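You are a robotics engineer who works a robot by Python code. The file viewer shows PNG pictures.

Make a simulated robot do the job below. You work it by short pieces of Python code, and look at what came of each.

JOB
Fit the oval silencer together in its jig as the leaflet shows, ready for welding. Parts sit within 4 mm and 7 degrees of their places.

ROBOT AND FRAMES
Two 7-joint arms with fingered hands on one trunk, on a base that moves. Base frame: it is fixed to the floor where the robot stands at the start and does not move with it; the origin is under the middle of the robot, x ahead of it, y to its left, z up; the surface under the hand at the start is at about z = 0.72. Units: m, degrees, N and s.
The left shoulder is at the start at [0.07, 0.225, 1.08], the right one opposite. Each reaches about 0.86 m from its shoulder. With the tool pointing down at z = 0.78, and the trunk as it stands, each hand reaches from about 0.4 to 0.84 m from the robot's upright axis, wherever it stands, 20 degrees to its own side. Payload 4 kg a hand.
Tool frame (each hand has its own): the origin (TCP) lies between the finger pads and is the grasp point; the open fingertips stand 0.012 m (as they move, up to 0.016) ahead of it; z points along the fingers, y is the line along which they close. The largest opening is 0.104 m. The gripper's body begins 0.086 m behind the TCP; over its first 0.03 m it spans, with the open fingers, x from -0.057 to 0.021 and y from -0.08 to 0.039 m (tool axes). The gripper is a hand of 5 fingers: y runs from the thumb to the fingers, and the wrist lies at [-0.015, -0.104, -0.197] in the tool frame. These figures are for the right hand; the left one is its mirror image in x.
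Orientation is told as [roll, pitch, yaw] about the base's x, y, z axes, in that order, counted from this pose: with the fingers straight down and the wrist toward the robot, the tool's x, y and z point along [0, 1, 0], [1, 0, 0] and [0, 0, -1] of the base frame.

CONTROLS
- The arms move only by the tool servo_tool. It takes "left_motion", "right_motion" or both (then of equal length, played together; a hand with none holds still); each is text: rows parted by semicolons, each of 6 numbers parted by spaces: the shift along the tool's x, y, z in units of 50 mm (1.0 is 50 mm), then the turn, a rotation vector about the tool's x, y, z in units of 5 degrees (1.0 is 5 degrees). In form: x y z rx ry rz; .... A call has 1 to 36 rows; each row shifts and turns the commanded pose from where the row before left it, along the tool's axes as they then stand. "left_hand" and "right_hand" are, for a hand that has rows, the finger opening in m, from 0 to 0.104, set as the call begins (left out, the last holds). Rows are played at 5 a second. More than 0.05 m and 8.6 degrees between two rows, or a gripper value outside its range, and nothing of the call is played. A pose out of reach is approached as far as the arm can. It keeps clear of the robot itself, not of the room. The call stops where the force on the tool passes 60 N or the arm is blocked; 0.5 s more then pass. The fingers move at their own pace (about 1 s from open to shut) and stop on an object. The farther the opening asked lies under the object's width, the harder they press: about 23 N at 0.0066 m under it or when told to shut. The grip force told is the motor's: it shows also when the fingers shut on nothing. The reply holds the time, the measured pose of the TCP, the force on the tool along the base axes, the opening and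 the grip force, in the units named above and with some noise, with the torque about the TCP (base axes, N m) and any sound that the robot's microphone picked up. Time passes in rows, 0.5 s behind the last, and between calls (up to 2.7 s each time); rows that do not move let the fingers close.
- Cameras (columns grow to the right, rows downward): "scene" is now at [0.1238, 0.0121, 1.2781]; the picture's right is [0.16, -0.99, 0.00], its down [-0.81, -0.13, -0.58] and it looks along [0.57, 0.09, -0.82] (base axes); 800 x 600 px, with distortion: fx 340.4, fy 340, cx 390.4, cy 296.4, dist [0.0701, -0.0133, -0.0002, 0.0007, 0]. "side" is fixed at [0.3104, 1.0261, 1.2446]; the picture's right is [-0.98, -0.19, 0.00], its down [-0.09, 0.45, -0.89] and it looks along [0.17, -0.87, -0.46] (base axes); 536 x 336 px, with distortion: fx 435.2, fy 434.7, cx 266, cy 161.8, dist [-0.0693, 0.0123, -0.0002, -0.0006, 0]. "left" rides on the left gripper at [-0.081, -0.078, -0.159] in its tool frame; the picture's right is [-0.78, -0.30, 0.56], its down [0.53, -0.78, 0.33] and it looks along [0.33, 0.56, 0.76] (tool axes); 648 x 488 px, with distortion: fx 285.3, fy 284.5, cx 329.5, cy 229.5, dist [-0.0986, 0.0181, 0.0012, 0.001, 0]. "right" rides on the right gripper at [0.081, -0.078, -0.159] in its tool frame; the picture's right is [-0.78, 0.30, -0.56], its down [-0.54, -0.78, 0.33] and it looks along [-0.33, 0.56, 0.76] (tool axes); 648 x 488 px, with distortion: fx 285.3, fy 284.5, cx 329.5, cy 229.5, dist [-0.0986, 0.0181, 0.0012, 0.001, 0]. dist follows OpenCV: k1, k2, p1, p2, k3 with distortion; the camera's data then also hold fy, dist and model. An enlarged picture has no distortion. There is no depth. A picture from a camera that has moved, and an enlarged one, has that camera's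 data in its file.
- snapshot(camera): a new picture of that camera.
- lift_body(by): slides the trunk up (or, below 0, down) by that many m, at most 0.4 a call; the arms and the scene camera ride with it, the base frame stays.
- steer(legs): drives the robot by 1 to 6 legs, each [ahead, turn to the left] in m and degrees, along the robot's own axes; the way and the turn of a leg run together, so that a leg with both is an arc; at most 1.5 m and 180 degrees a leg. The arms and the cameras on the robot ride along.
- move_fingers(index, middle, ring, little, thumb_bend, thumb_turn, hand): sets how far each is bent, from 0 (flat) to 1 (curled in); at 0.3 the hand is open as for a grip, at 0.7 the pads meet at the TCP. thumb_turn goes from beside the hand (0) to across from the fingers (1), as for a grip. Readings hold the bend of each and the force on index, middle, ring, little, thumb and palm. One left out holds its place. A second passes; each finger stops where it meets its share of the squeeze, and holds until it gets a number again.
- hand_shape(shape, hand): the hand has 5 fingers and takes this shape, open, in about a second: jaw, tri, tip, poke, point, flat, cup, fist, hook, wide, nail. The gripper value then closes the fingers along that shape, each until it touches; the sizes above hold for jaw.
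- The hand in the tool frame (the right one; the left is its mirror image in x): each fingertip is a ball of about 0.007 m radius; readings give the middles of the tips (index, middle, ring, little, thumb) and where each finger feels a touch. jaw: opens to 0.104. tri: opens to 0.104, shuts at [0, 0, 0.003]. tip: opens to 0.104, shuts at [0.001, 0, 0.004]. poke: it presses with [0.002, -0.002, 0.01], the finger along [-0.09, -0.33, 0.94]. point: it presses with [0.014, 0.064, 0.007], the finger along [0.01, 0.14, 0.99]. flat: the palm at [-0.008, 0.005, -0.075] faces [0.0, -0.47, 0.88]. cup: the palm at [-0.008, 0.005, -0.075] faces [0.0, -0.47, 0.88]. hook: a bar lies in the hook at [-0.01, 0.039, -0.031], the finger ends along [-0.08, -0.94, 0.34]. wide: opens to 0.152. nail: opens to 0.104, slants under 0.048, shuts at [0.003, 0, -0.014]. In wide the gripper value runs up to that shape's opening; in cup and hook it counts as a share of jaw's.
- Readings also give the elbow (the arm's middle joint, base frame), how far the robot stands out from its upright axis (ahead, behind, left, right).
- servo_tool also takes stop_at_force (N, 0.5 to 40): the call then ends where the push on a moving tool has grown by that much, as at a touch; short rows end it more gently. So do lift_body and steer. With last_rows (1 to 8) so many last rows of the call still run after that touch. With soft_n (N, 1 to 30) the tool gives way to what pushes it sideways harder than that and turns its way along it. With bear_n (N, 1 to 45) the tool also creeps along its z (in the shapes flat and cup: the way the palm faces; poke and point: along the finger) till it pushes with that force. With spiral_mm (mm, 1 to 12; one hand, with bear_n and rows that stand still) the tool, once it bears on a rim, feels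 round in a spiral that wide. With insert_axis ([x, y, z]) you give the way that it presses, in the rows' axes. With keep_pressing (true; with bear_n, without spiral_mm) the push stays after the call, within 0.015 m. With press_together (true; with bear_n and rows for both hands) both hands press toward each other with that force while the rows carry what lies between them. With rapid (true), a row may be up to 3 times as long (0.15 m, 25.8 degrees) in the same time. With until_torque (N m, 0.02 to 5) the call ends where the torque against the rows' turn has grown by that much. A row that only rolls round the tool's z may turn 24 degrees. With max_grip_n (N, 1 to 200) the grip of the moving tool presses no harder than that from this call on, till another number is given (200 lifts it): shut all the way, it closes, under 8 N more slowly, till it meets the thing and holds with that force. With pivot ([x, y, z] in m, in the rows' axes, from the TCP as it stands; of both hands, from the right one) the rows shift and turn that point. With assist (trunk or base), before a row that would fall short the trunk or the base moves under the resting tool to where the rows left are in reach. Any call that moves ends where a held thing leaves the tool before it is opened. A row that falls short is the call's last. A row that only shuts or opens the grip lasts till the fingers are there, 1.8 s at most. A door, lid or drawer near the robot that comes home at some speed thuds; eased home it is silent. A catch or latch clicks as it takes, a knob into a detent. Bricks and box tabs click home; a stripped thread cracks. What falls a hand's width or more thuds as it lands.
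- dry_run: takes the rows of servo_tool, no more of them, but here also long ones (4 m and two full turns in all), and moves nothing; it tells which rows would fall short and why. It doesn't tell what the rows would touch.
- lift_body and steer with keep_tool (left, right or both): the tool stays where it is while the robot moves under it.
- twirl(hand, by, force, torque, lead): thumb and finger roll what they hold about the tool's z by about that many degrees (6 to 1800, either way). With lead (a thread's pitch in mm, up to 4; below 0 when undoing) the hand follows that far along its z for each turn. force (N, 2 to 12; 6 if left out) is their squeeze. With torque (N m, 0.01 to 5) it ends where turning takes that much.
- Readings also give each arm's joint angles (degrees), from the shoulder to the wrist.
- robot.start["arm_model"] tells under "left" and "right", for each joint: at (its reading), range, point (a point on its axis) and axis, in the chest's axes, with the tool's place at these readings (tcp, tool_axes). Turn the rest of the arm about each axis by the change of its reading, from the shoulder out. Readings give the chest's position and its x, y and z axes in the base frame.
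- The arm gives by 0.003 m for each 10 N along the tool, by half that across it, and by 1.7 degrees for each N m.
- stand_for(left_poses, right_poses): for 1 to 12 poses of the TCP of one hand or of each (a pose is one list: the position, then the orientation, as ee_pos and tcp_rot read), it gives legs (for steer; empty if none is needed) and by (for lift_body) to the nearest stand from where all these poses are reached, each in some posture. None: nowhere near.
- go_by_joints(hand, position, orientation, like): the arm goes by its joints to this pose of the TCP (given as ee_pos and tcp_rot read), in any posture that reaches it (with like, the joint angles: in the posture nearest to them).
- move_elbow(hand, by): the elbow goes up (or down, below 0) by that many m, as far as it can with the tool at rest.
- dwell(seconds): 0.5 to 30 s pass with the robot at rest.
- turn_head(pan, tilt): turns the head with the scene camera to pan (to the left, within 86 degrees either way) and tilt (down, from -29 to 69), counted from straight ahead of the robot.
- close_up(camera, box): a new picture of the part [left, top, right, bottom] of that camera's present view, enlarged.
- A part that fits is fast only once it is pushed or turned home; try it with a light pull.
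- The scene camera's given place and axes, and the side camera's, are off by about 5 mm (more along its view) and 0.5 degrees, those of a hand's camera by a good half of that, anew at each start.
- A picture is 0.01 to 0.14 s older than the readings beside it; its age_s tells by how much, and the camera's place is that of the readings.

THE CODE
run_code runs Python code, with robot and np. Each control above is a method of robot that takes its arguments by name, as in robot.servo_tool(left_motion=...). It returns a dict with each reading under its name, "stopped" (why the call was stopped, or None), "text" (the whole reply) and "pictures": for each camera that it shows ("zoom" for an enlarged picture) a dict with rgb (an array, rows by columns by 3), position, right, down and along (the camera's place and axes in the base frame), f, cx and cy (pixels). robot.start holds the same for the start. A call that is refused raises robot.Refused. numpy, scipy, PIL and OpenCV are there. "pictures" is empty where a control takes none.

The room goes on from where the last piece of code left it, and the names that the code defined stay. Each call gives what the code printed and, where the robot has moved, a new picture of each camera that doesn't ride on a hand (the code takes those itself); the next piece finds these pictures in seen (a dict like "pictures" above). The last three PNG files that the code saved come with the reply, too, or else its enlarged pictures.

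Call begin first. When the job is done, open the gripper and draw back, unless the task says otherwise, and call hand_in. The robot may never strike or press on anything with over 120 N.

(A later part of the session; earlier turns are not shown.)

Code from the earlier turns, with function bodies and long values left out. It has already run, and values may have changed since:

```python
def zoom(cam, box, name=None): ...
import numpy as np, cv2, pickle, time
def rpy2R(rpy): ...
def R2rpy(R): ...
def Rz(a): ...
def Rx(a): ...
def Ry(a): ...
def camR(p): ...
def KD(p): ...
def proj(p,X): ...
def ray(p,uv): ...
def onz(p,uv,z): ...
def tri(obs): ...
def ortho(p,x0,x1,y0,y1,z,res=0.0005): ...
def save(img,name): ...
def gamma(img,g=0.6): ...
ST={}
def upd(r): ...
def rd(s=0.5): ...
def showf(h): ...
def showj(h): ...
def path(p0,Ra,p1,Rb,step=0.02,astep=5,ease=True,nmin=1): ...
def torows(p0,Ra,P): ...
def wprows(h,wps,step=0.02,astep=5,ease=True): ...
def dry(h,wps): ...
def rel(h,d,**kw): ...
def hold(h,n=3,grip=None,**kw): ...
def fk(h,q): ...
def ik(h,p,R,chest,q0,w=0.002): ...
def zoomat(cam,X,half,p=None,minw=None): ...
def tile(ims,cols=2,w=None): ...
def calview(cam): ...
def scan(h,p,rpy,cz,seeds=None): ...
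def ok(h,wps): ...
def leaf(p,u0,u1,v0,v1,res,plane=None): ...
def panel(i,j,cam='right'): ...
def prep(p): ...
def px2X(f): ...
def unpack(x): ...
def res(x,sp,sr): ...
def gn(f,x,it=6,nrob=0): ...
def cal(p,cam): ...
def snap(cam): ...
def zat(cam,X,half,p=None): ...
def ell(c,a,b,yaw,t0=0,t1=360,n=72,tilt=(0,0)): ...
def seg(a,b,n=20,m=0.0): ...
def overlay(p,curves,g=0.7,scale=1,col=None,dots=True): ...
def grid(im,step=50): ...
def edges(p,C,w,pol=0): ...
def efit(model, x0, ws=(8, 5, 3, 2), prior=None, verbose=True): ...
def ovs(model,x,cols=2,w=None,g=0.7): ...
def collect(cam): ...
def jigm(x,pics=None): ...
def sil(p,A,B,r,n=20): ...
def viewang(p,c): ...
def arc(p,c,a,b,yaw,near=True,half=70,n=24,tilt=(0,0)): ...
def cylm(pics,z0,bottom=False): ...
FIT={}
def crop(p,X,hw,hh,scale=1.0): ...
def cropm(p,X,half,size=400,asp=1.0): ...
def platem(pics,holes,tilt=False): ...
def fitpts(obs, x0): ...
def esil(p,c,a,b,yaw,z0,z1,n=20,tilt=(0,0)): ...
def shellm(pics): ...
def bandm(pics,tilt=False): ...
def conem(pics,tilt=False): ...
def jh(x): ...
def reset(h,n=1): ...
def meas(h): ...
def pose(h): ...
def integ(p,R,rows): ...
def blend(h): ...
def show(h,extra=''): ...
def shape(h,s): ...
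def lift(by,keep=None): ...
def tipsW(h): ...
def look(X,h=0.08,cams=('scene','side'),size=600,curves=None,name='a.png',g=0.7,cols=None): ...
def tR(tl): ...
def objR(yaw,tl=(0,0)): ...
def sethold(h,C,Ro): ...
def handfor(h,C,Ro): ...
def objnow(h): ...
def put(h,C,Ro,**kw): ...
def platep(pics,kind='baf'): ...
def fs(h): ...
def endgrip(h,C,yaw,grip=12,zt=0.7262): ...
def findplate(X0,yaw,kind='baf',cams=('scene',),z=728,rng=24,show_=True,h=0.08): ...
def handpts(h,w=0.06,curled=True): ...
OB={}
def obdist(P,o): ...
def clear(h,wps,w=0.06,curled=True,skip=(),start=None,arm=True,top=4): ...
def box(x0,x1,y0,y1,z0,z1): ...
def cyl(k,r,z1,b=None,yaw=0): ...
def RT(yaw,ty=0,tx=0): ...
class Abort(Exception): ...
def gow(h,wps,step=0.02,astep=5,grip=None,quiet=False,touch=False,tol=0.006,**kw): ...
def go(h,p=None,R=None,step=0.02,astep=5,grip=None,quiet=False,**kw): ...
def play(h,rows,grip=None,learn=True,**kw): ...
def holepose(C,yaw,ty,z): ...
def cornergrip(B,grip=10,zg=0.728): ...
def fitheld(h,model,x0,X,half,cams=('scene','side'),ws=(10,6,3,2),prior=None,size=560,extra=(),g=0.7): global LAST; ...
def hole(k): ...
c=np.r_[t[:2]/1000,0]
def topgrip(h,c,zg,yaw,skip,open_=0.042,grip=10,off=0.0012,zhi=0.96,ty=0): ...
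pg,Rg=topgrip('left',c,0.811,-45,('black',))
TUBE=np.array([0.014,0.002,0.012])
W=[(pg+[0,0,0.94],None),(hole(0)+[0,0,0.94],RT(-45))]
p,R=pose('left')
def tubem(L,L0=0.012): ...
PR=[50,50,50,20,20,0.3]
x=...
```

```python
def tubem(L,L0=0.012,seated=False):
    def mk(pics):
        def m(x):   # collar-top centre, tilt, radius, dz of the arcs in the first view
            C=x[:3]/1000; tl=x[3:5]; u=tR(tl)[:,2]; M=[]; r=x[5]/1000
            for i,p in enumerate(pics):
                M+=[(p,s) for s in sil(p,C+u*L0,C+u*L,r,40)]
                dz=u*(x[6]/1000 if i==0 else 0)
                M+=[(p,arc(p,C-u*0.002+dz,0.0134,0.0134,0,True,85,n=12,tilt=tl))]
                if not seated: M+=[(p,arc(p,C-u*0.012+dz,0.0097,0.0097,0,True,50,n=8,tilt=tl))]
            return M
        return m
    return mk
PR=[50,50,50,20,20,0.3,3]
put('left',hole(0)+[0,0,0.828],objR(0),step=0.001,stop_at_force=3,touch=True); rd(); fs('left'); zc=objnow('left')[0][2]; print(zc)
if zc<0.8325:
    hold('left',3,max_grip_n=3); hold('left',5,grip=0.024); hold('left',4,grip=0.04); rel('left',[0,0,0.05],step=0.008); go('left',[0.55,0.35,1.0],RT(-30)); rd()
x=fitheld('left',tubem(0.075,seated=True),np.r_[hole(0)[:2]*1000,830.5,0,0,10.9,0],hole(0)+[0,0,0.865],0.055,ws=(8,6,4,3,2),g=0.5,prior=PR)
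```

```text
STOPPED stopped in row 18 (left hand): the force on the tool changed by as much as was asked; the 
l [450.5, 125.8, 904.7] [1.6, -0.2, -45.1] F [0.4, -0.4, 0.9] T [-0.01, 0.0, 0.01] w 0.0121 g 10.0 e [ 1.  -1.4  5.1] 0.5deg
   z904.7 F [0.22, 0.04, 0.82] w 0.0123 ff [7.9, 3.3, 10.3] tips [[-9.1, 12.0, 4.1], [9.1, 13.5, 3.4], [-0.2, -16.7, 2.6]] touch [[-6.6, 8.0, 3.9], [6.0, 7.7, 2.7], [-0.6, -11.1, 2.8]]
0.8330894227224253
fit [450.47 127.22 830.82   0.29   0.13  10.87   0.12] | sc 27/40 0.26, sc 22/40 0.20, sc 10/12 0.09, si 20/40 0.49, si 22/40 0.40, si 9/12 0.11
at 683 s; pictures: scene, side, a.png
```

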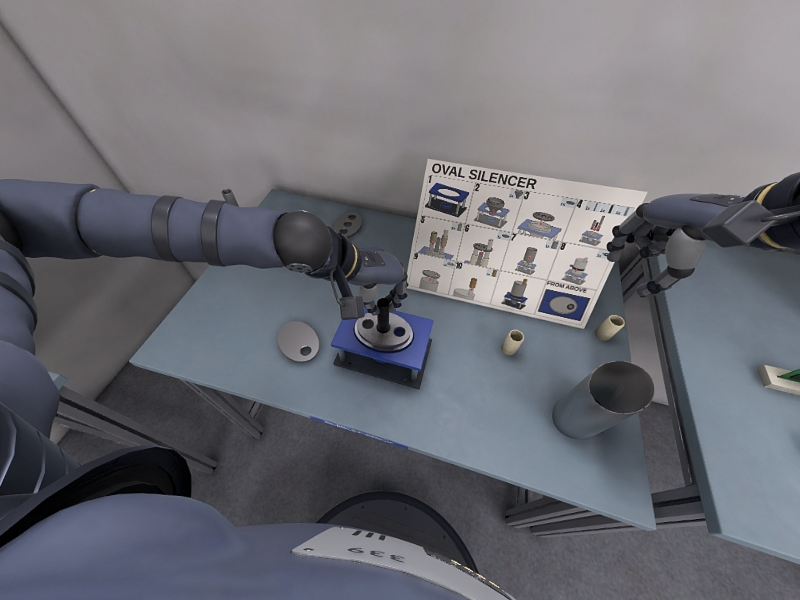

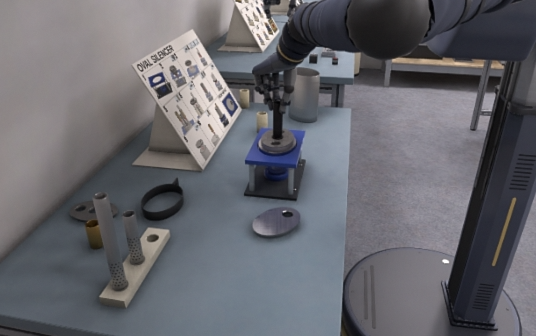

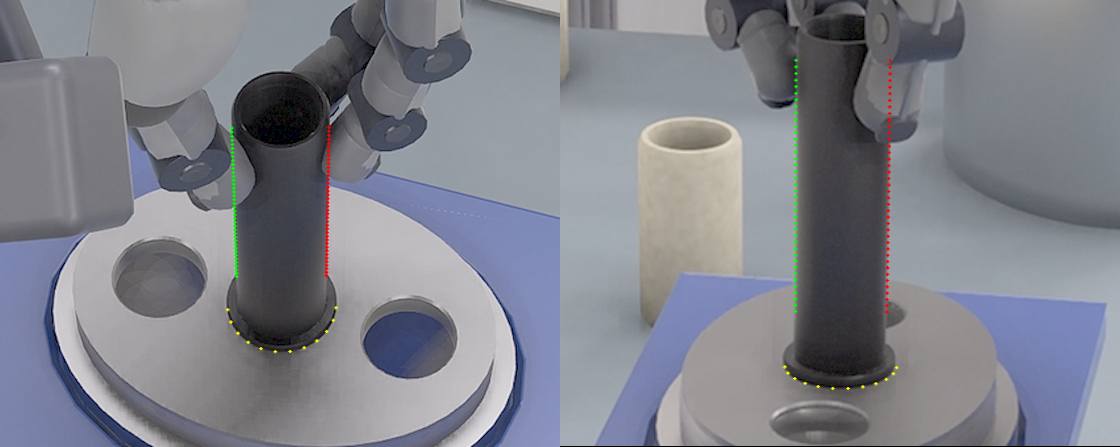

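```python
def letgo(h,w1,w2,up=0.05):
    hold(h,3,max_grip_n=3); hold(h,5,grip=w1); hold(h,4,grip=w2); rel(h,[0,0,up],step=0.006,stop_at_force=4)
letgo('left',0.022,0.038,0.06)
OB['tB']=('cyl',hole(0)[0],hole(0)[1],0.0115,0.0115,0,0.82,0.913)
go('left',[0.52,0.3,1.0],RT(-45),quiet=True)
t=FIT['mid']; c=np.r_[t[:2]/1000,0]
for yw in (-30,-45,-60,60):
    W=[(c+[0,0,1.0],RT(yw)),(c+[0,0,0.826],None)]; print(yw,ok('left',W),end=' '); clear('left',W,w=0.04,skip=('mid',),top=2)
x=fitheld('left',tubem(0.075,seated=True),np.r_[hole(0)[:2]*1000,830.5,0,0,10.9,0],hole(0)+[0,0,0.865],0.055,ws=(8,6,4,3,2),g=0.5,prior=PR,size=360)
```

```text
l [450.7, 125.5, 964.0] [1.5, -0.3, -44.9] F [0.0, 0.4, -1.2] T [-0.01, -0.01, 0.02] w 0.0359 g 0.0 e [ 1.1 -1.7 -0.7] 0.3deg
-30 True clear: long 11mm(hand@27/28), brass 86mm(hand@27/28)
-45 True clear: long 11mm(hand@27/28), brass 86mm(hand@27/28)
DRY: left hand would fall short: row 3, 4 (row 3: joint 4 at its end (1 is at the shoulder); short by 0.055 m and 0.0 degrees; no clear posture reaches the last pose from here; it does with the base 0.1 m ahead and 0.0 to the left; it does with the tool turned by [29.0, -8.0, 0.0] degrees about the base axes; with assist the robot looks for a place from which the rows are in reach)
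-60 False clear: long 8mm(hand@27/28), brass 88mm(hand@27/28)
60 True clear: long -0mm(hand@33/34), rack 91mm(hand@33/34)
fit [450.42 127.01 830.71  -0.01   0.17  10.85  -0.04] | sc 37/40 0.09, sc 37/40 0.15, sc 11/12 0.04, si 25/40 0.88, si 29/40 0.29, si 10/12 0.12
at 693 s; pictures: scene, side, a.png
```

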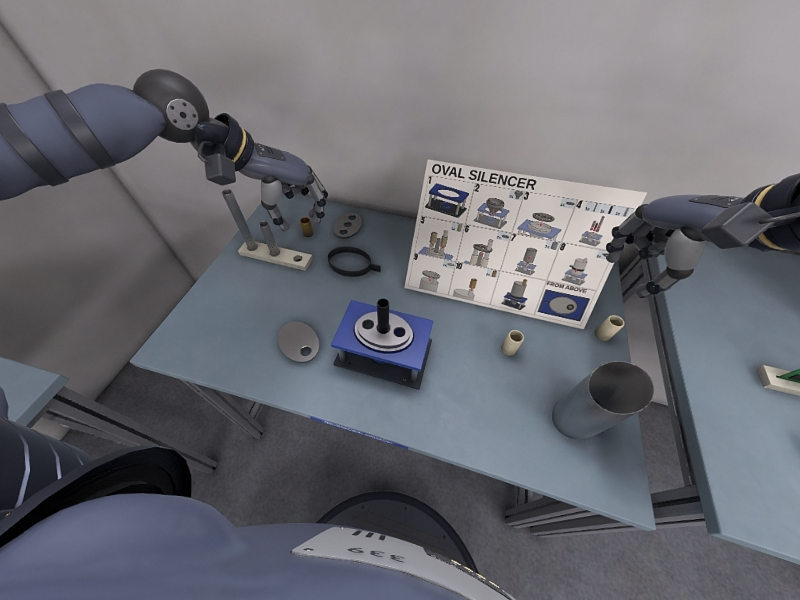

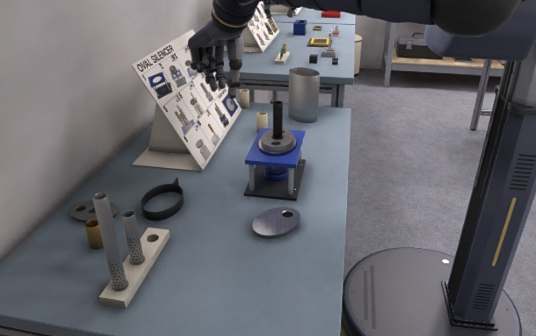

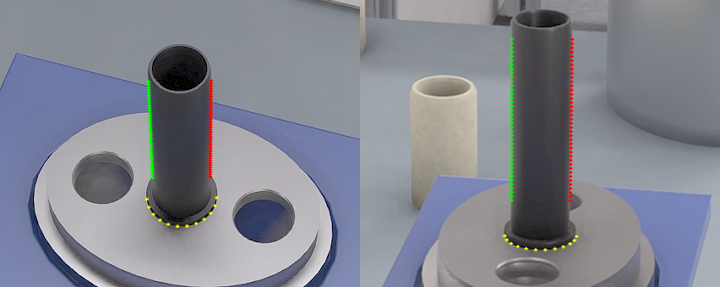

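```python
pg,Rg=topgrip('left',c,0.8265,-36,('mid',),open_=0.04,zhi=1.0)
go('left',pg+[0,0,0.855],None,step=0.003,stop_at_force=5); rd(); fs('left')
W=[(pg+[-0.01,-0.04,0.87],None),(pg+[-0.06,-0.12,0.97],None),(hole(1)+[0,0.04,0.97],RT(-8)),(hole(1)+[0,0,0.945],RT(-8))]
assert ok('left',W); del OB['mid']; assert clear('left',W+[(hole(1)+[0,0,0.916],None)],w=0.02)>0.004
gow('left',W,step=0.012); rel('left',[0,0,-0.006],step=0.003); rd(); showj('left')
p,R=pose('left')
x=fitheld('left',tubem(0.06),np.r_[p*1000+[0,0,-87],0,0,10.9,0],p+[0,0,-0.07],0.05,ws=(12,8,5,3,2),g=0.6,prior=PR)
```

```text
clear: long 13mm(hand@27/28), brass 87mm(hand@27/28), rack 92mm(hand@27/28)
l [642.2, 488.1, 826.8] [0.1, 0.0, -35.8] F [0.0, 0.1, -0.2] T [-0.01, -0.02, 0.0] w 0.0378 g 0.1 e [1.1 0.8 0.3] 0.2deg
   z826.7 F [-0.07, -0.18, 0.21] w 0.0134 ff [3.0, 5.9, 9.0] tips [[-8.6, 13.2, 4.4], [8.7, 12.3, 4.0], [-0.3, -16.5, 3.1]] touch [[-5.6, 8.8, 4.0], [7.4, 7.5, 3.1], [0.8, -10.2, 2.8]]
l [642.5, 487.9, 855.6] [0.1, 0.0, -35.8] F [0.1, 0.3, -0.5] T [0.0, 0.01, 0.02] w 0.0135 g 9.7 e [1.4 0.6 0.6] 0.2deg
   z855.6 F [0.25, -0.57, -0.72] w 0.0126 ff [3.7, 7.4, 9.5] tips [[-7.9, 12.0, 4.6], [8.7, 12.3, 4.0], [1.0, -15.8, 3.1]] touch [[-5.5, 8.6, 4.0], [7.7, 7.7, 4.3], [0.0, -10.5, 3.0]]
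clear: long 16mm(hand@0/35), tB 17mm(hand@34/35), cone 93mm(hand@34/35), jig 111mm(hand@34/35)
l [450.3, 159.6, 945.9] [0.0, -0.2, -8.2] F [0.7, 0.5, -0.6] T [0.03, -0.02, 0.0] w 0.0114 g 10.4 e [0.2 0.4 0.9] 0.3deg
l [450.4, 158.7, 939.0] [0.0, -0.2, -8.2] F [0.1, -0.1, -1.0] T [-0.04, 0.03, 0.0] w 0.0114 g 9.5 e [ 0.3 -0.5 -0.1] 0.2deg
left q [82.7, 55.8, -96.4, 133.8, 41.8, -73.6, 78.0] elbow [0.2733, 0.4884, 1.1756] chest [0.0003, -0.0, 1.2016]
fit [450.54 159.   852.51   0.71  -0.23  10.98  -1.78] | sc 29/40 0.31, sc 29/40 0.22, sc 6/12 0.23, sc 2/8 0.36, si 33/40 0.11, si 15/40 0.76, si 3/12 0.58, si 8/8 0.07
at 722 s; pictures: scene, side, a.png
```

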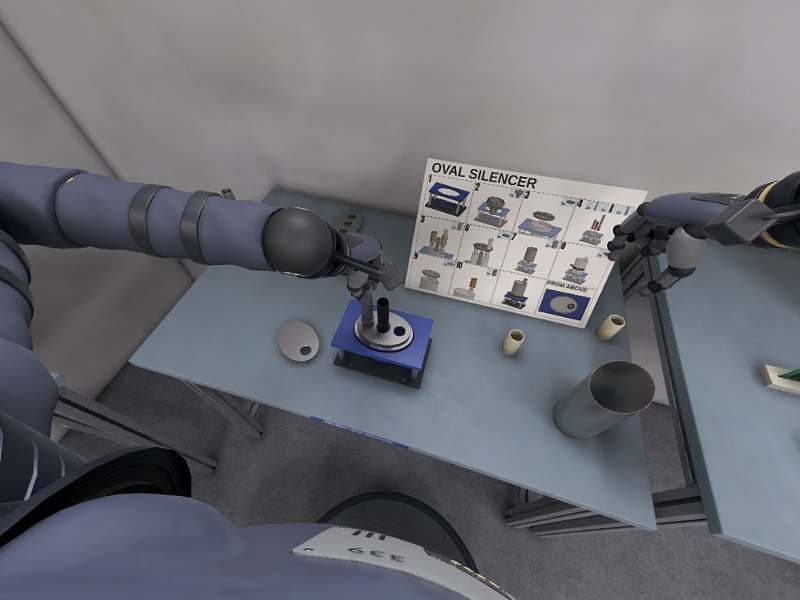

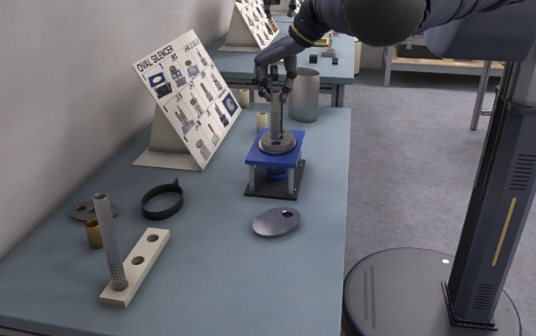

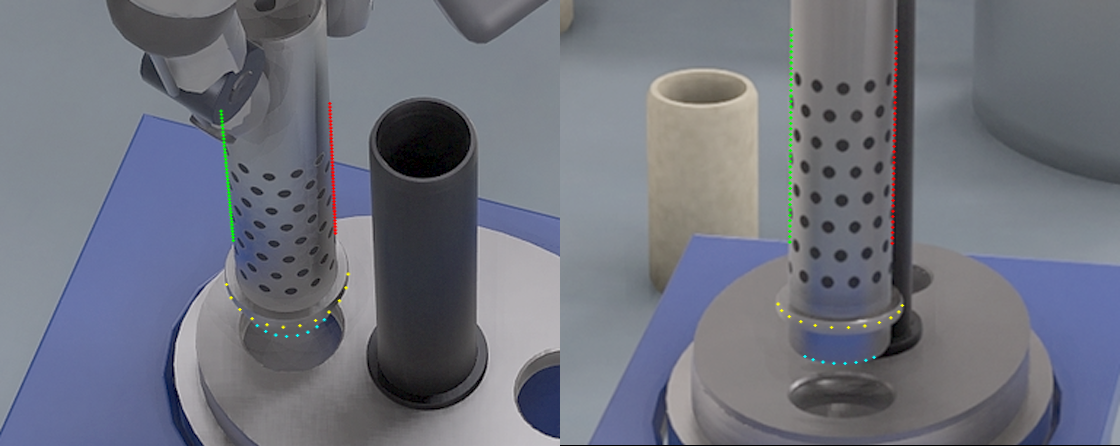

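```python
def seat_tube(k,L,x):
    sethold('left',x[:3]/1000,objR(0,x[3:5]))
    put('left',hole(k)+[0.0001,0,0.844],objR(0),step=0.002,astep=1,stop_at_force=2.5)
    put('left',hole(k)+[0.0001,0,0.828],objR(0),step=0.001,stop_at_force=3,touch=True); rd(); fs('left'); zc=objnow('left')[0][2]; print(zc)
    x=fitheld('left',tubem(L,seated=True),np.r_[hole(k)[:2]*1000,min(zc*1000-1,831) if zc<0.835 else zc*1000,0,0,10.9,0],hole(k)+[0,0,0.865],0.055,ws=(8,6,4,3,2),g=0.6,prior=PR,size=450)
    return x,zc
x,zc=seat_tube(1,0.06,x)
if zc<0.835 and x[2]<832:
    letgo('left',0.022,0.036,0.06); OB['tM']=('cyl',hole(1)[0],hole(1)[1],0.0115,0.0115,0,0.82,0.928)
    go('left',[0.52,0.3,1.03],RT(-20),quiet=True)
    x=fitheld('left',tubem(0.09,seated=True),np.r_[hole(1)[:2]*1000,830.5,0,0,10.9,0],hole(1)+[0,0,0.87],0.06,ws=(8,6,4,3,2),g=0.6,prior=PR,size=450)
```

```text
in hand [-0.1  0.4 86.6]
l [451.3, 159.7, 929.9] [-0.7, 0.1, -8.3] F [-0.2, 0.7, -0.7] T [-0.04, 0.01, 0.03] w 0.011 g 9.7 e [ 1.1 -0.7 -0.6] 0.3deg
STOPPED stopped in row 8 (left hand): the force on the tool changed by as much as was asked; the c
l [451.0, 159.7, 926.8] [-0.7, 0.1, -8.3] F [-0.2, 0.3, -0.4] T [0.0, -0.04, -0.01] w 0.012 g 10.0 e [ 0.8 -0.7 12.3] 0.3deg
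   z926.8 F [0.18, -0.32, 0.6] w 0.012 ff [2.4, 7.2, 9.6] tips [[-9.0, 12.9, 4.5], [10.4, 11.8, 3.8], [-0.9, -15.5, 3.4]] touch [[-5.8, 9.5, 3.9], [6.2, 8.4, 4.3], [0.5, -11.3, 3.4]]
0.8402604548118501
fit [451.72 162.73 841.55   2.14  -0.74  11.    -3.47] | sc 35/40 0.11, sc 21/40 0.41, sc 4/12 0.04, si 35/40 0.12, si 27/40 0.33, si 9/12 0.28
at 726 s; pictures: scene, side, a.png
```

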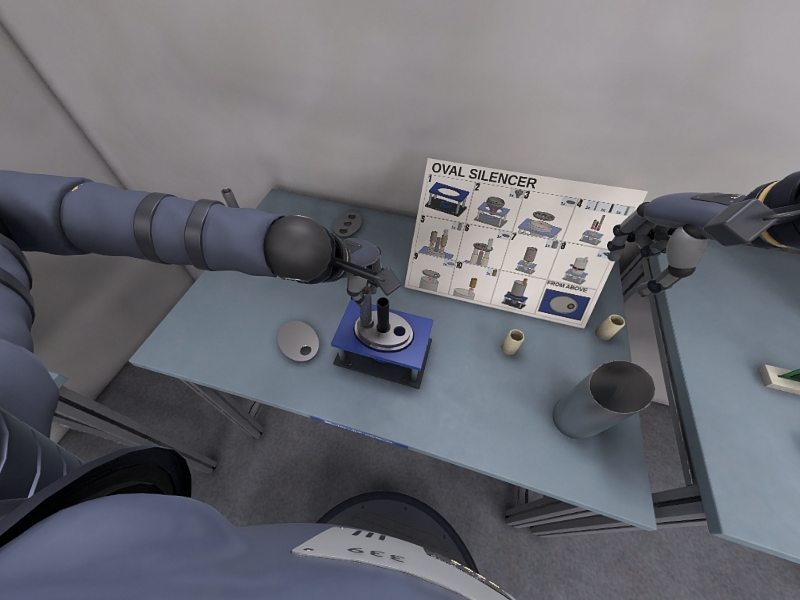

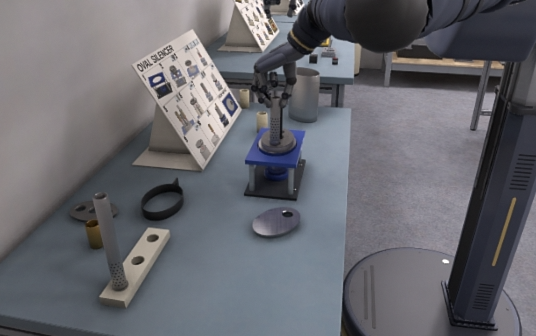

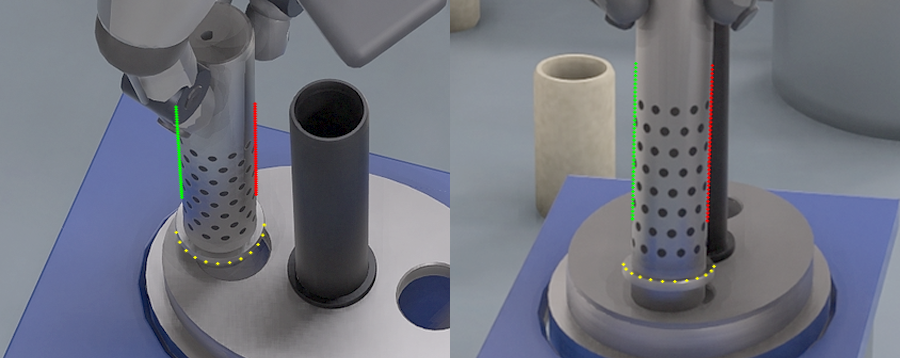

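```python
rel('left',[0,0,0.004],step=0.002); rd(); 
for i in range(2):
    x=fitheld('left',tubem(0.06),np.r_[x[:2],845,x[3:5],10.9,0],hole(1)+[0,0,0.865],0.05,ws=(8,6,4,3,2),g=0.6,prior=PR,size=500); fs('left'); rd(2.0)
```

```text
l [450.9, 160.1, 929.6] [-0.7, 0.0, -8.2] F [0.3, 0.1, -1.2] T [-0.05, 0.04, 0.0] w 0.0121 g 9.9 e [ 0.6 -0.3 -1.2] 0.2deg
fit [451.97 163.08 844.69   1.99  -0.81  11.03  -0.26] | sc 24/40 0.28, sc 24/40 0.33, sc 10/12 0.19, sc 2/8 0.04, si 33/40 0.16, si 31/40 0.25, si 8/12 0.18, si 1/8 0.69
   z929.6 F [0.06, -0.13, -0.72] w 0.012 ff [2.0, 7.6, 9.2] tips [[-9.0, 12.9, 4.5], [10.4, 11.8, 3.8], [1.6, -15.8, 3.0]] touch [[-6.0, 9.4, 3.8], [7.0, 7.8, 4.0], [1.1, -10.9, 3.1]]
fit [451.93 163.06 844.57   2.09  -0.75  11.02  -0.33] | sc 32/40 0.22, sc 28/40 0.36, sc 9/12 0.17, sc 2/8 0.65, si 38/40 0.18, si 30/40 0.30, si 5/12 0.29, si 4/8 0.28
   z929.6 F [0.27, -0.08, -0.98] w 0.012 ff [2.0, 7.6, 9.2] tips [[-9.0, 12.9, 4.5], [10.4, 11.8, 3.8], [1.6, -15.8, 3.0]] touch [[-6.4, 9.4, 4.4], [7.2, 8.3, 4.4], [1.4, -10.7, 2.9]]
at 731 s; pictures: scene, side, a.png
```

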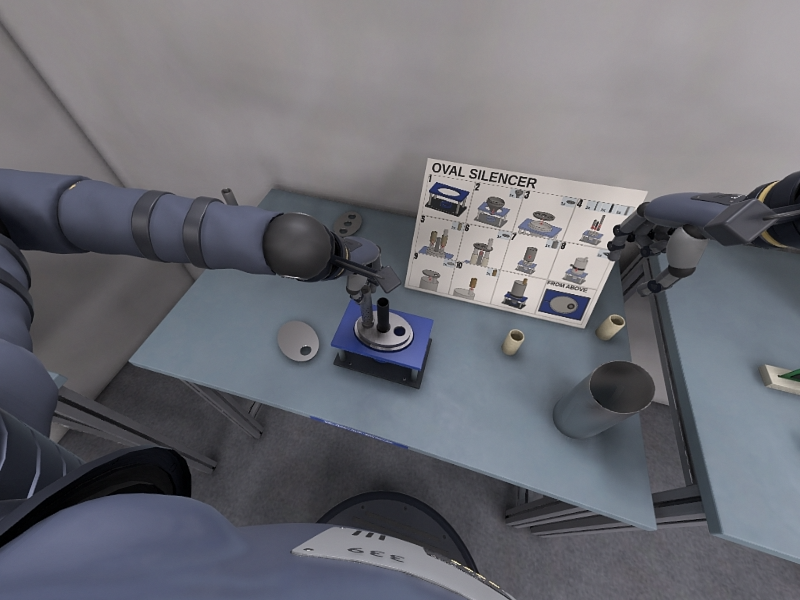

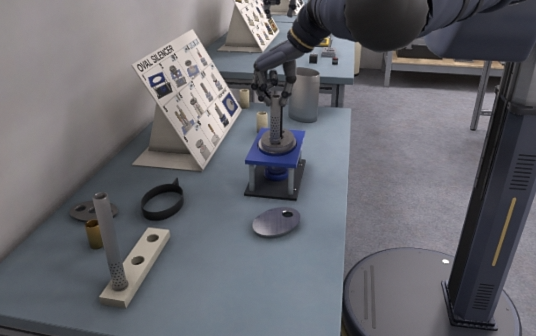

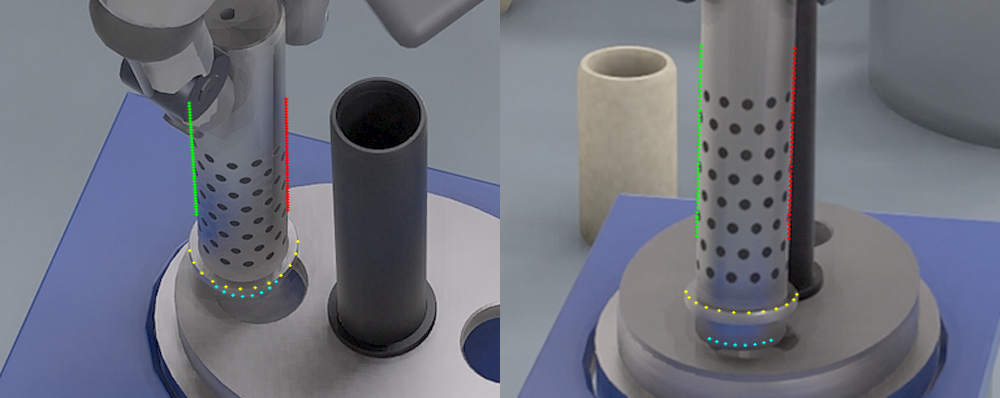

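```python
def align_tube(k,L,x,zc=0.844):
    T=hole(k)+[0.0001,0,zc]
    for i in range(4):
        sethold('left',x[:3]/1000,objR(0,x[3:5])); C,Ro=objnow('left')
        put('left',T,objR(0),step=0.002,astep=1,stop_at_force=2.5,quiet=True,learn=False)
        x=fitheld('left',tubem(L),np.r_[T*1000,0,0,10.9,0],T+[0,0,0.02],0.05,ws=(8,6,4,3,2),g=0.6,prior=PR,size=450)
        foot=x[:3]-tR(x[3:5])[:,2]*12
        if np.linalg.norm(foot[:2]-T[:2]*1000)<0.6 and np.hypot(*x[3:5])<1.2: return x,True
    return x,False
def seat_tube(k,L,x):
    x,g=align_tube(k,L,x)
    if not g: return x,1
    sethold('left',x[:3]/1000,objR(0,x[3:5]))
    go('left',pose('left')[0]+[0,0,0.828-x[2]/1000],None,step=0.001,stop_at_force=3,touch=True); rd(); fs('left'); zc=objnow('left')[0][2]; print(zc)
    x=fitheld('left',tubem(L,seated=True),np.r_[hole(k)[:2]*1000,min(zc*1000-1,831) if zc<0.835 else zc*1000,0,0,10.9,0],hole(k)+[0,0,0.865],0.055,ws=(8,6,4,3,2),g=0.6,prior=PR,size=450)
    return x,zc
x,zc=seat_tube(1,0.06,x)
if zc<0.835 and x[2]<832:
    letgo('left',0.022,0.036,0.06); OB['tM']=('cyl',hole(1)[0],hole(1)[1],0.0115,0.0115,0,0.82,0.928)
    go('left',[0.52,0.3,1.03],RT(-20),quiet=True)
    x=fitheld('left',tubem(0.09,seated=True),np.r_[hole(1)[:2]*1000,830.5,0,0,10.9,0],hole(1)+[0,0,0.87],0.06,ws=(8,6,4,3,2),g=0.6,prior=PR,size=450)
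```

```text
in hand [ 4.   1.2 85.9]
fit [450.11 156.27 844.23  -1.86  -0.34  10.98   3.12] | sc 34/40 0.06, sc 24/40 0.27, sc 8/12 0.47, sc 3/8 0.94, si 37/40 0.06, si 13/40 0.61, si 8/12 0.31, si 2/8 0.33
in hand [ 1.1  1.5 85.8]
fit [450.09 158.65 842.85   0.13   0.24  10.99   1.51] | sc 31/40 0.26, sc 30/40 0.11, sc 11/12 0.24, sc 5/8 0.52, si 34/40 0.07, si 16/40 0.80, si 3/12 0.77, si 5/8 0.27
in hand [ 0.6  1.4 87. ]
STOPPED stopped in row 15 (left hand): the force on the tool changed by as much as was asked; the 
l [450.3, 160.0, 918.8] [-1.0, 1.2, -8.3] F [0.9, 0.9, 0.0] T [0.0, -0.05, -0.01] w 0.0127 g 10.0 e [-0.2  0.3  3.8] 0.3deg
   z918.7 F [-0.16, 0.3, 0.45] w 0.0127 ff [3.3, 8.3, 10.0] tips [[-8.5, 13.4, 4.3], [8.0, 12.1, 3.9], [-1.4, -16.1, 2.4]] touch [[-7.0, 9.4, 3.6], [5.5, 8.3, 4.8], [-1.4, -10.8, 2.9]]
0.8318354723149702
fit [449.25 158.49 830.61   0.45   0.56  10.99   1.83] | sc 38/40 0.16, sc 29/40 0.11, sc 7/12 0.71, si 36/40 0.14, si 19/40 0.37, si 10/12 0.20
l [450.8, 159.5, 978.3] [-1.1, 1.3, -8.4] F [-0.4, 0.1, 0.9] T [-0.01, -0.01, 0.02] w 0.0349 g 0.0 e [ 0.3 -0.2 -0.5] 0.4deg
fit [449.39 158.49 830.51  -0.04   0.09  10.98   2.  ] | sc 31/40 0.16, sc 30/40 0.11, sc 9/12 0.92, si 37/40 0.15, si 23/40 0.24, si 10/12 0.08
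at 747 s; pictures: scene, side, a.png
```

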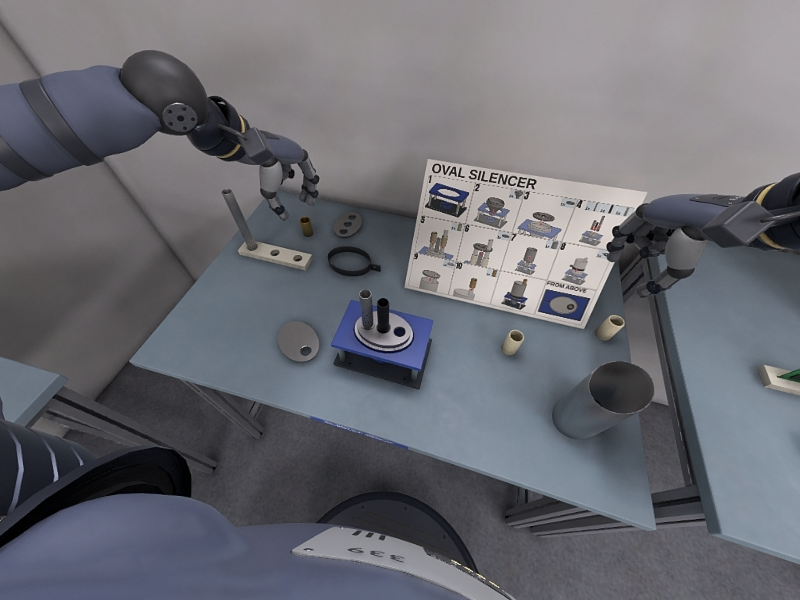

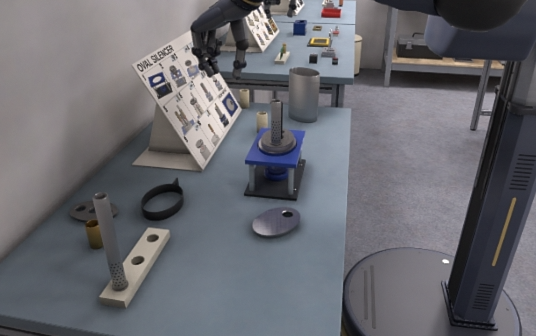

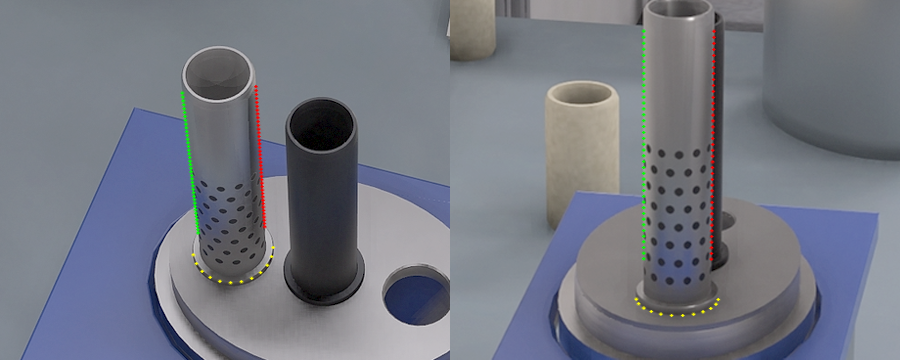

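```python
t=FIT['long']; c=np.r_[t[:2]/1000,0]
pg,Rg=topgrip('left',c,0.882,20,('long',),open_=0.044,zhi=1.0,grip=12)
go('left',pg+[0,0,0.91],None,step=0.003,stop_at_force=5); rd(); fs('left')
W=[(pg+[-0.05,-0.05,0.95],None),([0.55,0.35,1.11],RT(0)),(hole(-1)+[0.0,0,1.11],RT(-10)),(hole(-1)+[0,0,1.0],RT(-10))]
W=[(pg+[-0.05,-0.05,0.95],None),([0.56,0.33,1.02],RT(0)),(hole(-1)+[0.075,0.1,1.01],RT(-10)),(hole(-1)+[0.075,0.0,1.01],RT(-10)),(hole(-1)+[0.0,-0.01,1.01],RT(-10)),(hole(-1)+[0,0,1.0],RT(-10))]
assert ok('left',W+[(hole(-1)+[0,0,0.97],None)]); del OB['long']; assert clear('left',W+[(hole(-1)+[0,0,0.97],None)],w=0.02)>0.01
print('right hand at',ST['right_ee_pos'])
gow('left',W,step=0.012); rel('left',[0,0,-0.005],step=0.003); rd(); showj('left')
p,R=pose('left')
x=fitheld('left',tubem(0.115),np.r_[p*1000+[0,0,-143],0,0,11,0],p+[0,0,-0.095],0.075,ws=(14,10,8,5,3,2),g=0.6,prior=PR)
```

```text
clear: rack 147mm(hand@27/28), brass 164mm(hand@27/28), table 167mm(hand@27/28)
l [640.5, 550.9, 882.0] [0.0, 0.2, 20.1] F [-0.5, -1.0, 0.4] T [0.02, -0.02, 0.0] w 0.0435 g 0.1 e [-0.6 -0.4  0. ] 0.2deg
   z881.8 F [0.6, -0.12, 0.13] w 0.013 ff [5.6, 5.5, 11.1] tips [[-10.4, 11.2, 4.0], [8.5, 12.1, 3.9], [-1.5, -17.0, 2.1]] touch [[-7.5, 7.3, 4.0], [5.7, 7.0, 4.5], [-1.2, -12.4, 2.0]]
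l [641.5, 551.5, 910.6] [0.0, 0.2, 20.1] F [-0.1, -0.1, -1.9] T [0.0, -0.03, -0.02] w 0.0131 g 12.2 e [0.4 0.2 0.6] 0.2deg
   z910.6 F [0.12, 0.06, -1.8] w 0.0131 ff [7.1, 5.9, 11.7] tips [[-8.2, 11.3, 3.7], [8.5, 12.1, 3.9], [-0.3, -17.2, 3.1]] touch [[-6.0, 6.5, 4.1], [6.0, 7.4, 4.0], [-1.3, -12.1, 3.1]]
clear: tM 64mm(hand@45/46), tB 67mm(hand@45/46), cone 147mm(hand@45/46), jig 165mm(hand@45/46)
right hand at [0.4999, -0.1979, 1.0508]
l [451.5, 95.6, 1001.2] [0.2, 0.1, -9.8] F [-0.3, -0.3, -1.1] T [0.01, -0.02, -0.01] w 0.0128 g 12.6 e [0.4 0.4 1.2] 0.3deg
l [452.2, 95.8, 994.0] [0.2, 0.1, -9.8] F [0.2, 0.9, -2.0] T [-0.04, -0.02, 0.0] w 0.0128 g 12.4 e [ 1.   0.7 -0.9] 0.3deg
left q [86.3, 43.2, -88.4, 132.0, 51.0, -84.4, 80.4] elbow [0.3233, 0.4338, 1.1871] chest [0.0003, 0.0002, 1.2019]
fit [449.87  98.86 853.45   1.11   0.03  10.96  -4.65] | sc 32/40 0.19, sc 33/40 0.15, sc 3/12 0.81, sc 6/8 0.23, si 20/40 0.46, si 15/40 0.17, si 5/12 0.17, si 1/8 0.30
at 779 s; pictures: scene, side, a.png
```

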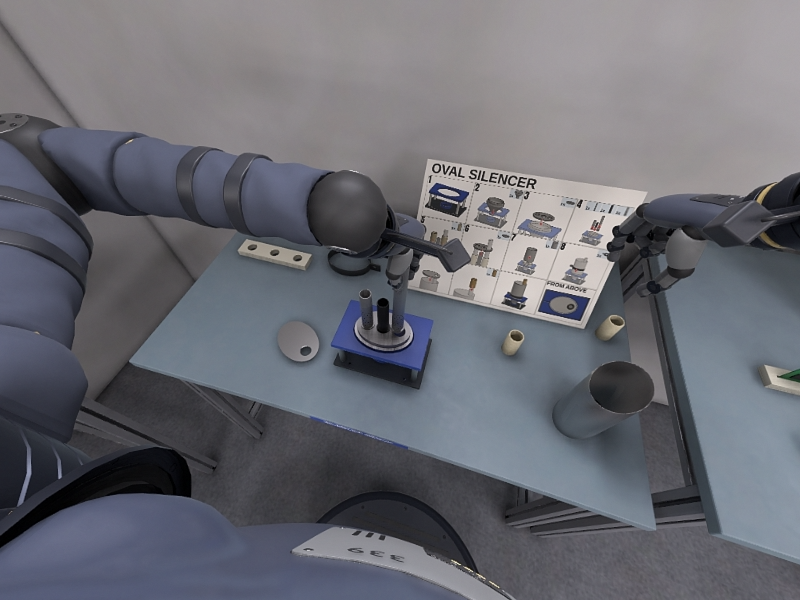

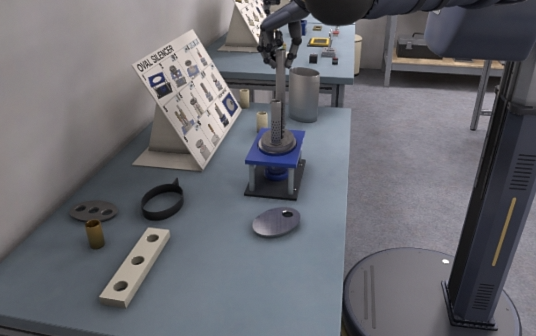

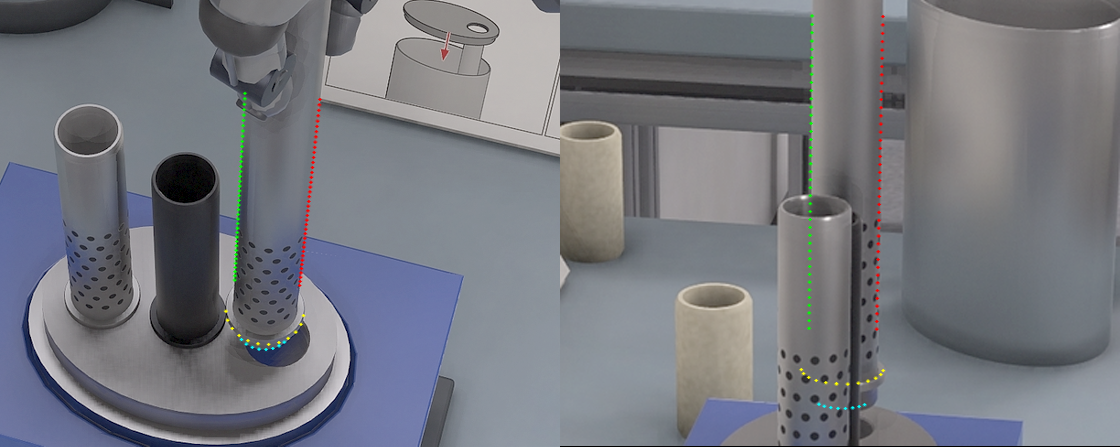

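```python
PR=[50,50,0.7,20,20,0.3,0.7]
x[2]=852.6
x,zc=seat_tube(-1,0.115,x)
if zc<0.835 and x[2]<832:
    letgo('left',0.022,0.04,0.07); OB['tL']=('cyl',hole(-1)[0],hole(-1)[1],0.0115,0.0115,0,0.82,1.005)
    go('left',[0.5,0.3,1.06],RT(-20),quiet=True)
    x=fitheld('left',tubem(0.165,seated=True),np.r_[hole(-1)[:2]*1000,830.5,0,0,11,0],hole(-1)+[0,0,0.91],0.1,ws=(6,4,3,2),g=0.6,prior=PR,size=560)
```

```text
in hand [  3.3  -2.  142.3]
fit [452.21  96.8  845.35   0.54  -0.38  10.94  -1.97] | sc 34/40 0.10, sc 31/40 0.10, sc 10/12 0.35, sc 4/8 0.11, si 20/40 0.45, si 8/40 0.14, si 6/12 0.20, si 0/8 -1.00
in hand [  5.   -1.3 140.9]
fit [451.6   95.93 844.34   0.33  -0.15  10.94  -1.53] | sc 31/40 0.13, sc 34/40 0.11, sc 10/12 0.28, sc 3/8 0.12, si 23/40 0.29, si 6/40 0.20, si 5/12 0.48, si 1/8 1.05
in hand [  5.8  -1.  140.5]
fit [450.96  93.83 843.68  -0.49   0.19  10.95   1.18] | sc 30/40 0.17, sc 33/40 0.11, sc 7/12 0.38, sc 5/8 0.40, si 20/40 0.32, si 9/40 0.09, si 3/12 0.49, si 0/8 -1.00
in hand [  4.5  -1.  140.9]
fit [450.83  93.81 843.68  -0.6   -0.02  10.96   1.46] | sc 30/40 0.13, sc 30/40 0.09, sc 5/12 0.46, sc 4/8 0.31, si 20/40 0.30, si 10/40 0.08, si 3/12 0.47, si 1/8 1.25
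at 782 s; pictures: scene, side, a.png
```

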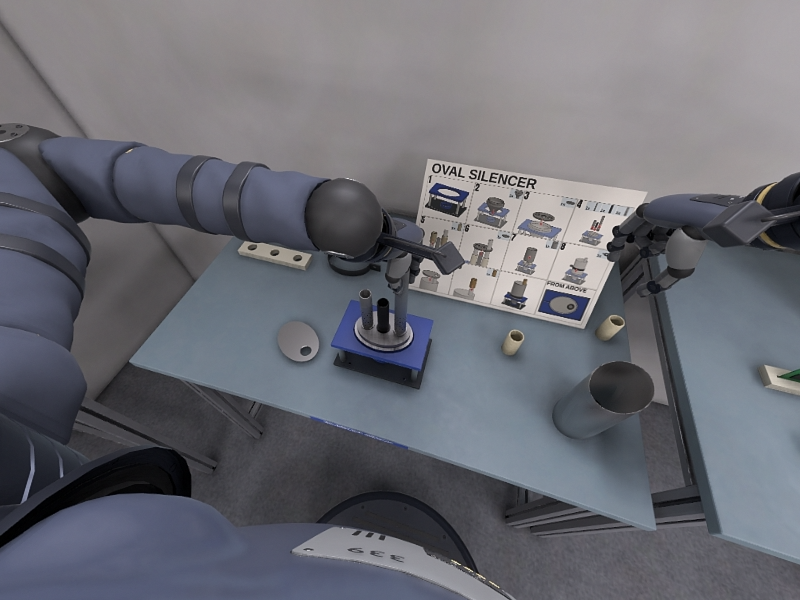

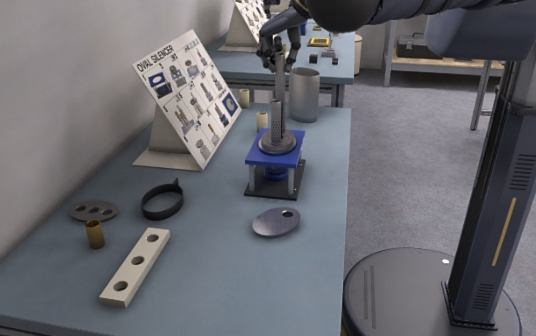

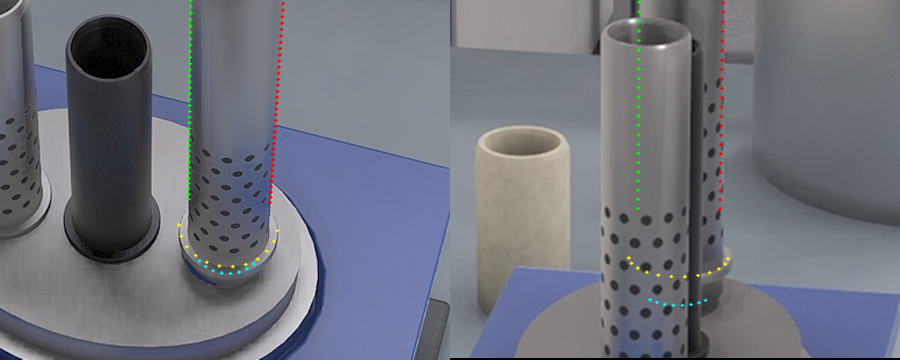

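```python
def align_tube(k,L,x,zc=0.844):
    T=hole(k)+[0.0001,0,zc]
    for i in range(6):
        foot=x[:3]-tR(x[3:5])[:,2]*12
        if np.hypot(*x[3:5])>1.3:
            sethold('left',x[:3]/1000,objR(0,x[3:5])); put('left',T,objR(0),step=0.002,astep=1,stop_at_force=2.5,quiet=True,learn=False)
        else: rel('left',np.r_[0.8*(T[:2]-foot[:2]/1000),T[2]-x[2]/1000],step=0.002,quiet=True,learn=False)
        rd()
        x=fitheld('left',tubem(L),np.r_[T*1000,0,0,10.9,0],T+[0,0,0.045],0.07,ws=(8,6,4,3,2),g=0.6,prior=PR,size=450)
        foot=x[:3]-tR(x[3:5])[:,2]*12
        if np.linalg.norm(foot[:2]-T[:2]*1000)<0.6 and np.hypot(*x[3:5])<1.3: return x,True
    return x,False
x,zc=seat_tube(-1,0.115,x)
if zc<0.835 and x[2]<832:
    letgo('left',0.022,0.04,0.07); OB['tL']=('cyl',hole(-1)[0],hole(-1)[1],0.0115,0.0115,0,0.82,1.005)
    go('left',[0.5,0.3,1.06],RT(-20),quiet=True)
    x=fitheld('left',tubem(0.165,seated=True),np.r_[hole(-1)[:2]*1000,830.5,0,0,11,0],hole(-1)+[0,0,0.91],0.1,ws=(6,4,3,2),g=0.6,prior=PR,size=560)
```

```text
fit [450.74  94.61 844.12  -0.67   0.06  10.94   1.74] | sc 32/40 0.17, sc 35/40 0.07, sc 4/12 0.65, sc 5/8 0.11, si 23/40 0.35, si 14/40 0.17, si 4/12 0.37, si 0/8 1.38
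fit [452.92  91.86 843.4   -1.99  -0.43  10.95  -1.48] | sc 30/40 0.17, sc 31/40 0.07, sc 9/12 0.29, sc 3/8 0.08, si 27/40 0.28, si 15/40 0.32, si 6/12 0.58, si 0/8 1.86
in hand [ -0.3   0.8 141.8]
fit [451.93  93.04 842.41  -2.33  -0.4   11.06   2.03] | sc 3/40 0.85, sc 9/40 0.20, sc 0/12 -1.00, sc 3/8 0.07, si 26/40 0.15, si 19/40 0.14, si 3/12 0.32, si 1/8 0.08
in hand [ -2.3   1.9 143.4]
fit [449.31  98.56 844.98   2.78   0.76  10.98  -0.24] | sc 28/40 0.22, sc 36/40 0.10, sc 12/12 0.15, sc 3/8 0.26, si 24/40 0.40, si 17/40 0.22, si 5/12 0.19, si 3/8 0.30
in hand [  0.8  -0.6 142.6]
fit [451.17  97.37 844.21   0.86   0.21  10.96  -0.15] | sc 32/40 0.09, sc 33/40 0.11, sc 9/12 0.30, sc 4/8 0.17, si 26/40 0.45, si 18/40 0.04, si 6/12 0.21, si 2/8 0.27
fit [451.75  95.08 843.84   0.73   0.05  10.96  -0.05] | sc 32/40 0.16, sc 36/40 0.10, sc 11/12 0.36, sc 3/8 0.15, si 25/40 0.40, si 18/40 0.12, si 4/12 0.47, si 2/8 0.31
in hand [  2.7  -0.4 142.5]
STOPPED stopped in row 7 (left hand): the force on the tool changed by as much as was asked; the c
l [452.2, 91.4, 981.7] [0.1, 0.3, -9.8] F [0.0, -0.6, -1.9] T [0.02, 0.0, 0.0] w 0.0123 g 11.9 e [-0.5 -0.8 11.2] 0.2deg
   z981.7 F [0.14, 0.04, -1.18] w 0.0123 ff [7.5, 5.3, 10.7] tips [[-8.2, 11.0, 4.5], [8.5, 11.5, 4.3], [0.7, -16.4, 3.5]] touch [[-6.0, 7.1, 3.9], [5.8, 8.2, 3.9], [-0.3, -11.7, 3.0]]
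0.8391631096467042
fit [449.97  91.9  838.51  -0.54   0.75  10.95   4.74] | sc 35/40 0.13, sc 35/40 0.13, sc 2/12 1.17, si 14/40 0.30, si 9/40 0.08, si 4/12 0.11
at 793 s; pictures: scene, side, a.png
```

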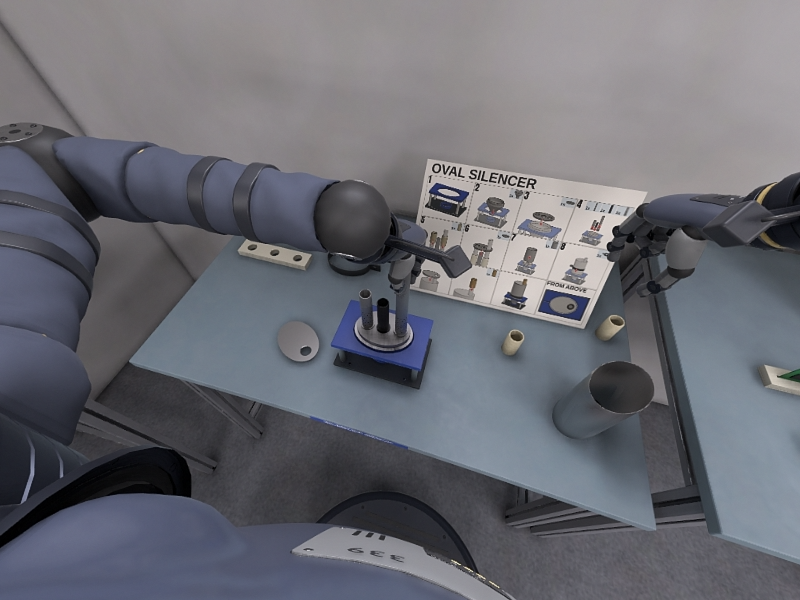

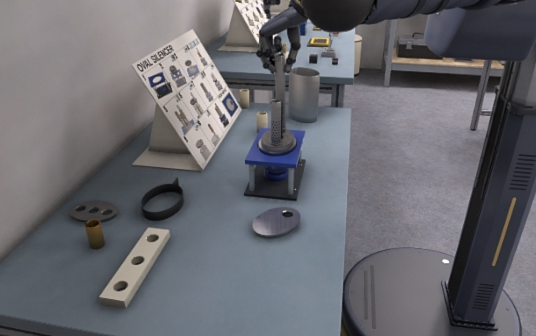

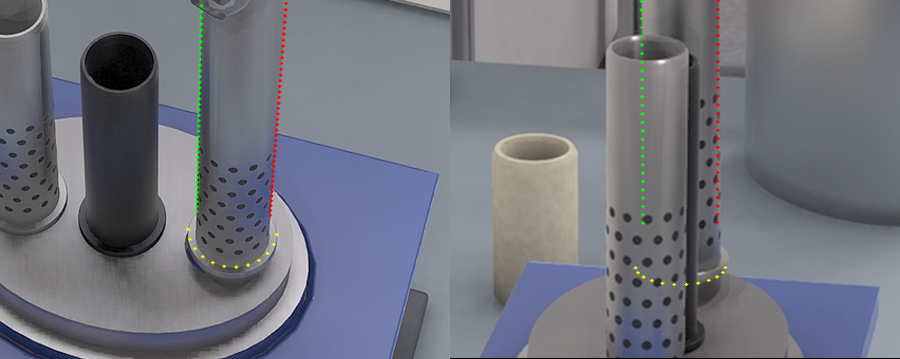

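```python
T=np.array([451.3,95.1])
PR=[50,50,0.5,20,20,0.3,0.3]
for i in range(4):
    x=fitheld('left',tubem(0.115,L0=0.02),np.r_[x[:2],840.3,x[3:5],10.95,0],hole(-1)+[0,0,0.89],0.07,ws=(8,6,4,3,2),g=0.6,prior=PR,size=450)
    foot=x[:3]-tR(x[3:5])[:,2]*12; d=np.r_[(T-foot[:2])/1000,0]; print('shift',d*1000)
    p,R=pose('left'); P=[(p+[0,0,0.0015],R),(p+d/2+[0,0,0.0015],R),(p+d+[0,0,0.0012],R)]+[(p+d+[0,0,-0.001*k],R) for k in range(0,14)]
    r=play('left',torows(p,R,P),stop_at_force=3.5,learn=False); show('left'); zc=pose('left')[0][2]-0.1425; print(zc)
    if zc<0.835: break
x=fitheld('left',tubem(0.115,seated=True),np.r_[T,min(zc*1000,831) if zc<0.835 else zc*1000,0,0,10.95,0],hole(-1)+[0,0,0.885],0.07,ws=(8,6,4,3,2),g=0.6,prior=[50,50,3,20,20,0.3,1],size=500)
```

```text
fit [450.22  91.92 839.2   -0.53   0.62  10.97   0.14] | sc 32/40 0.11, sc 34/40 0.11, sc 9/12 0.22, sc 2/8 0.40, si 27/40 0.41, si 18/40 0.11, si 0/12 1.51, si 4/8 0.54
shift [1.2124 3.2915 0.    ]
STOPPED stopped in row 15 (left hand): the force on the tool changed by as much as was asked; the 
l [454.5, 95.2, 975.5] [0.1, 0.3, -9.8] F [-0.8, -0.1, -0.6] T [0.04, 0.02, 0.01] w 0.0123 g 12.3 
0.8329999732865536
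fit [451.87  95.35 830.56  -0.06   0.25  10.97   0.5 ] | sc 33/40 0.09, sc 37/40 0.16, sc 7/12 0.30, si 27/40 0.22, si 14/40 0.37, si 5/12 0.20
at 797 s; pictures: scene, side, a.png
```

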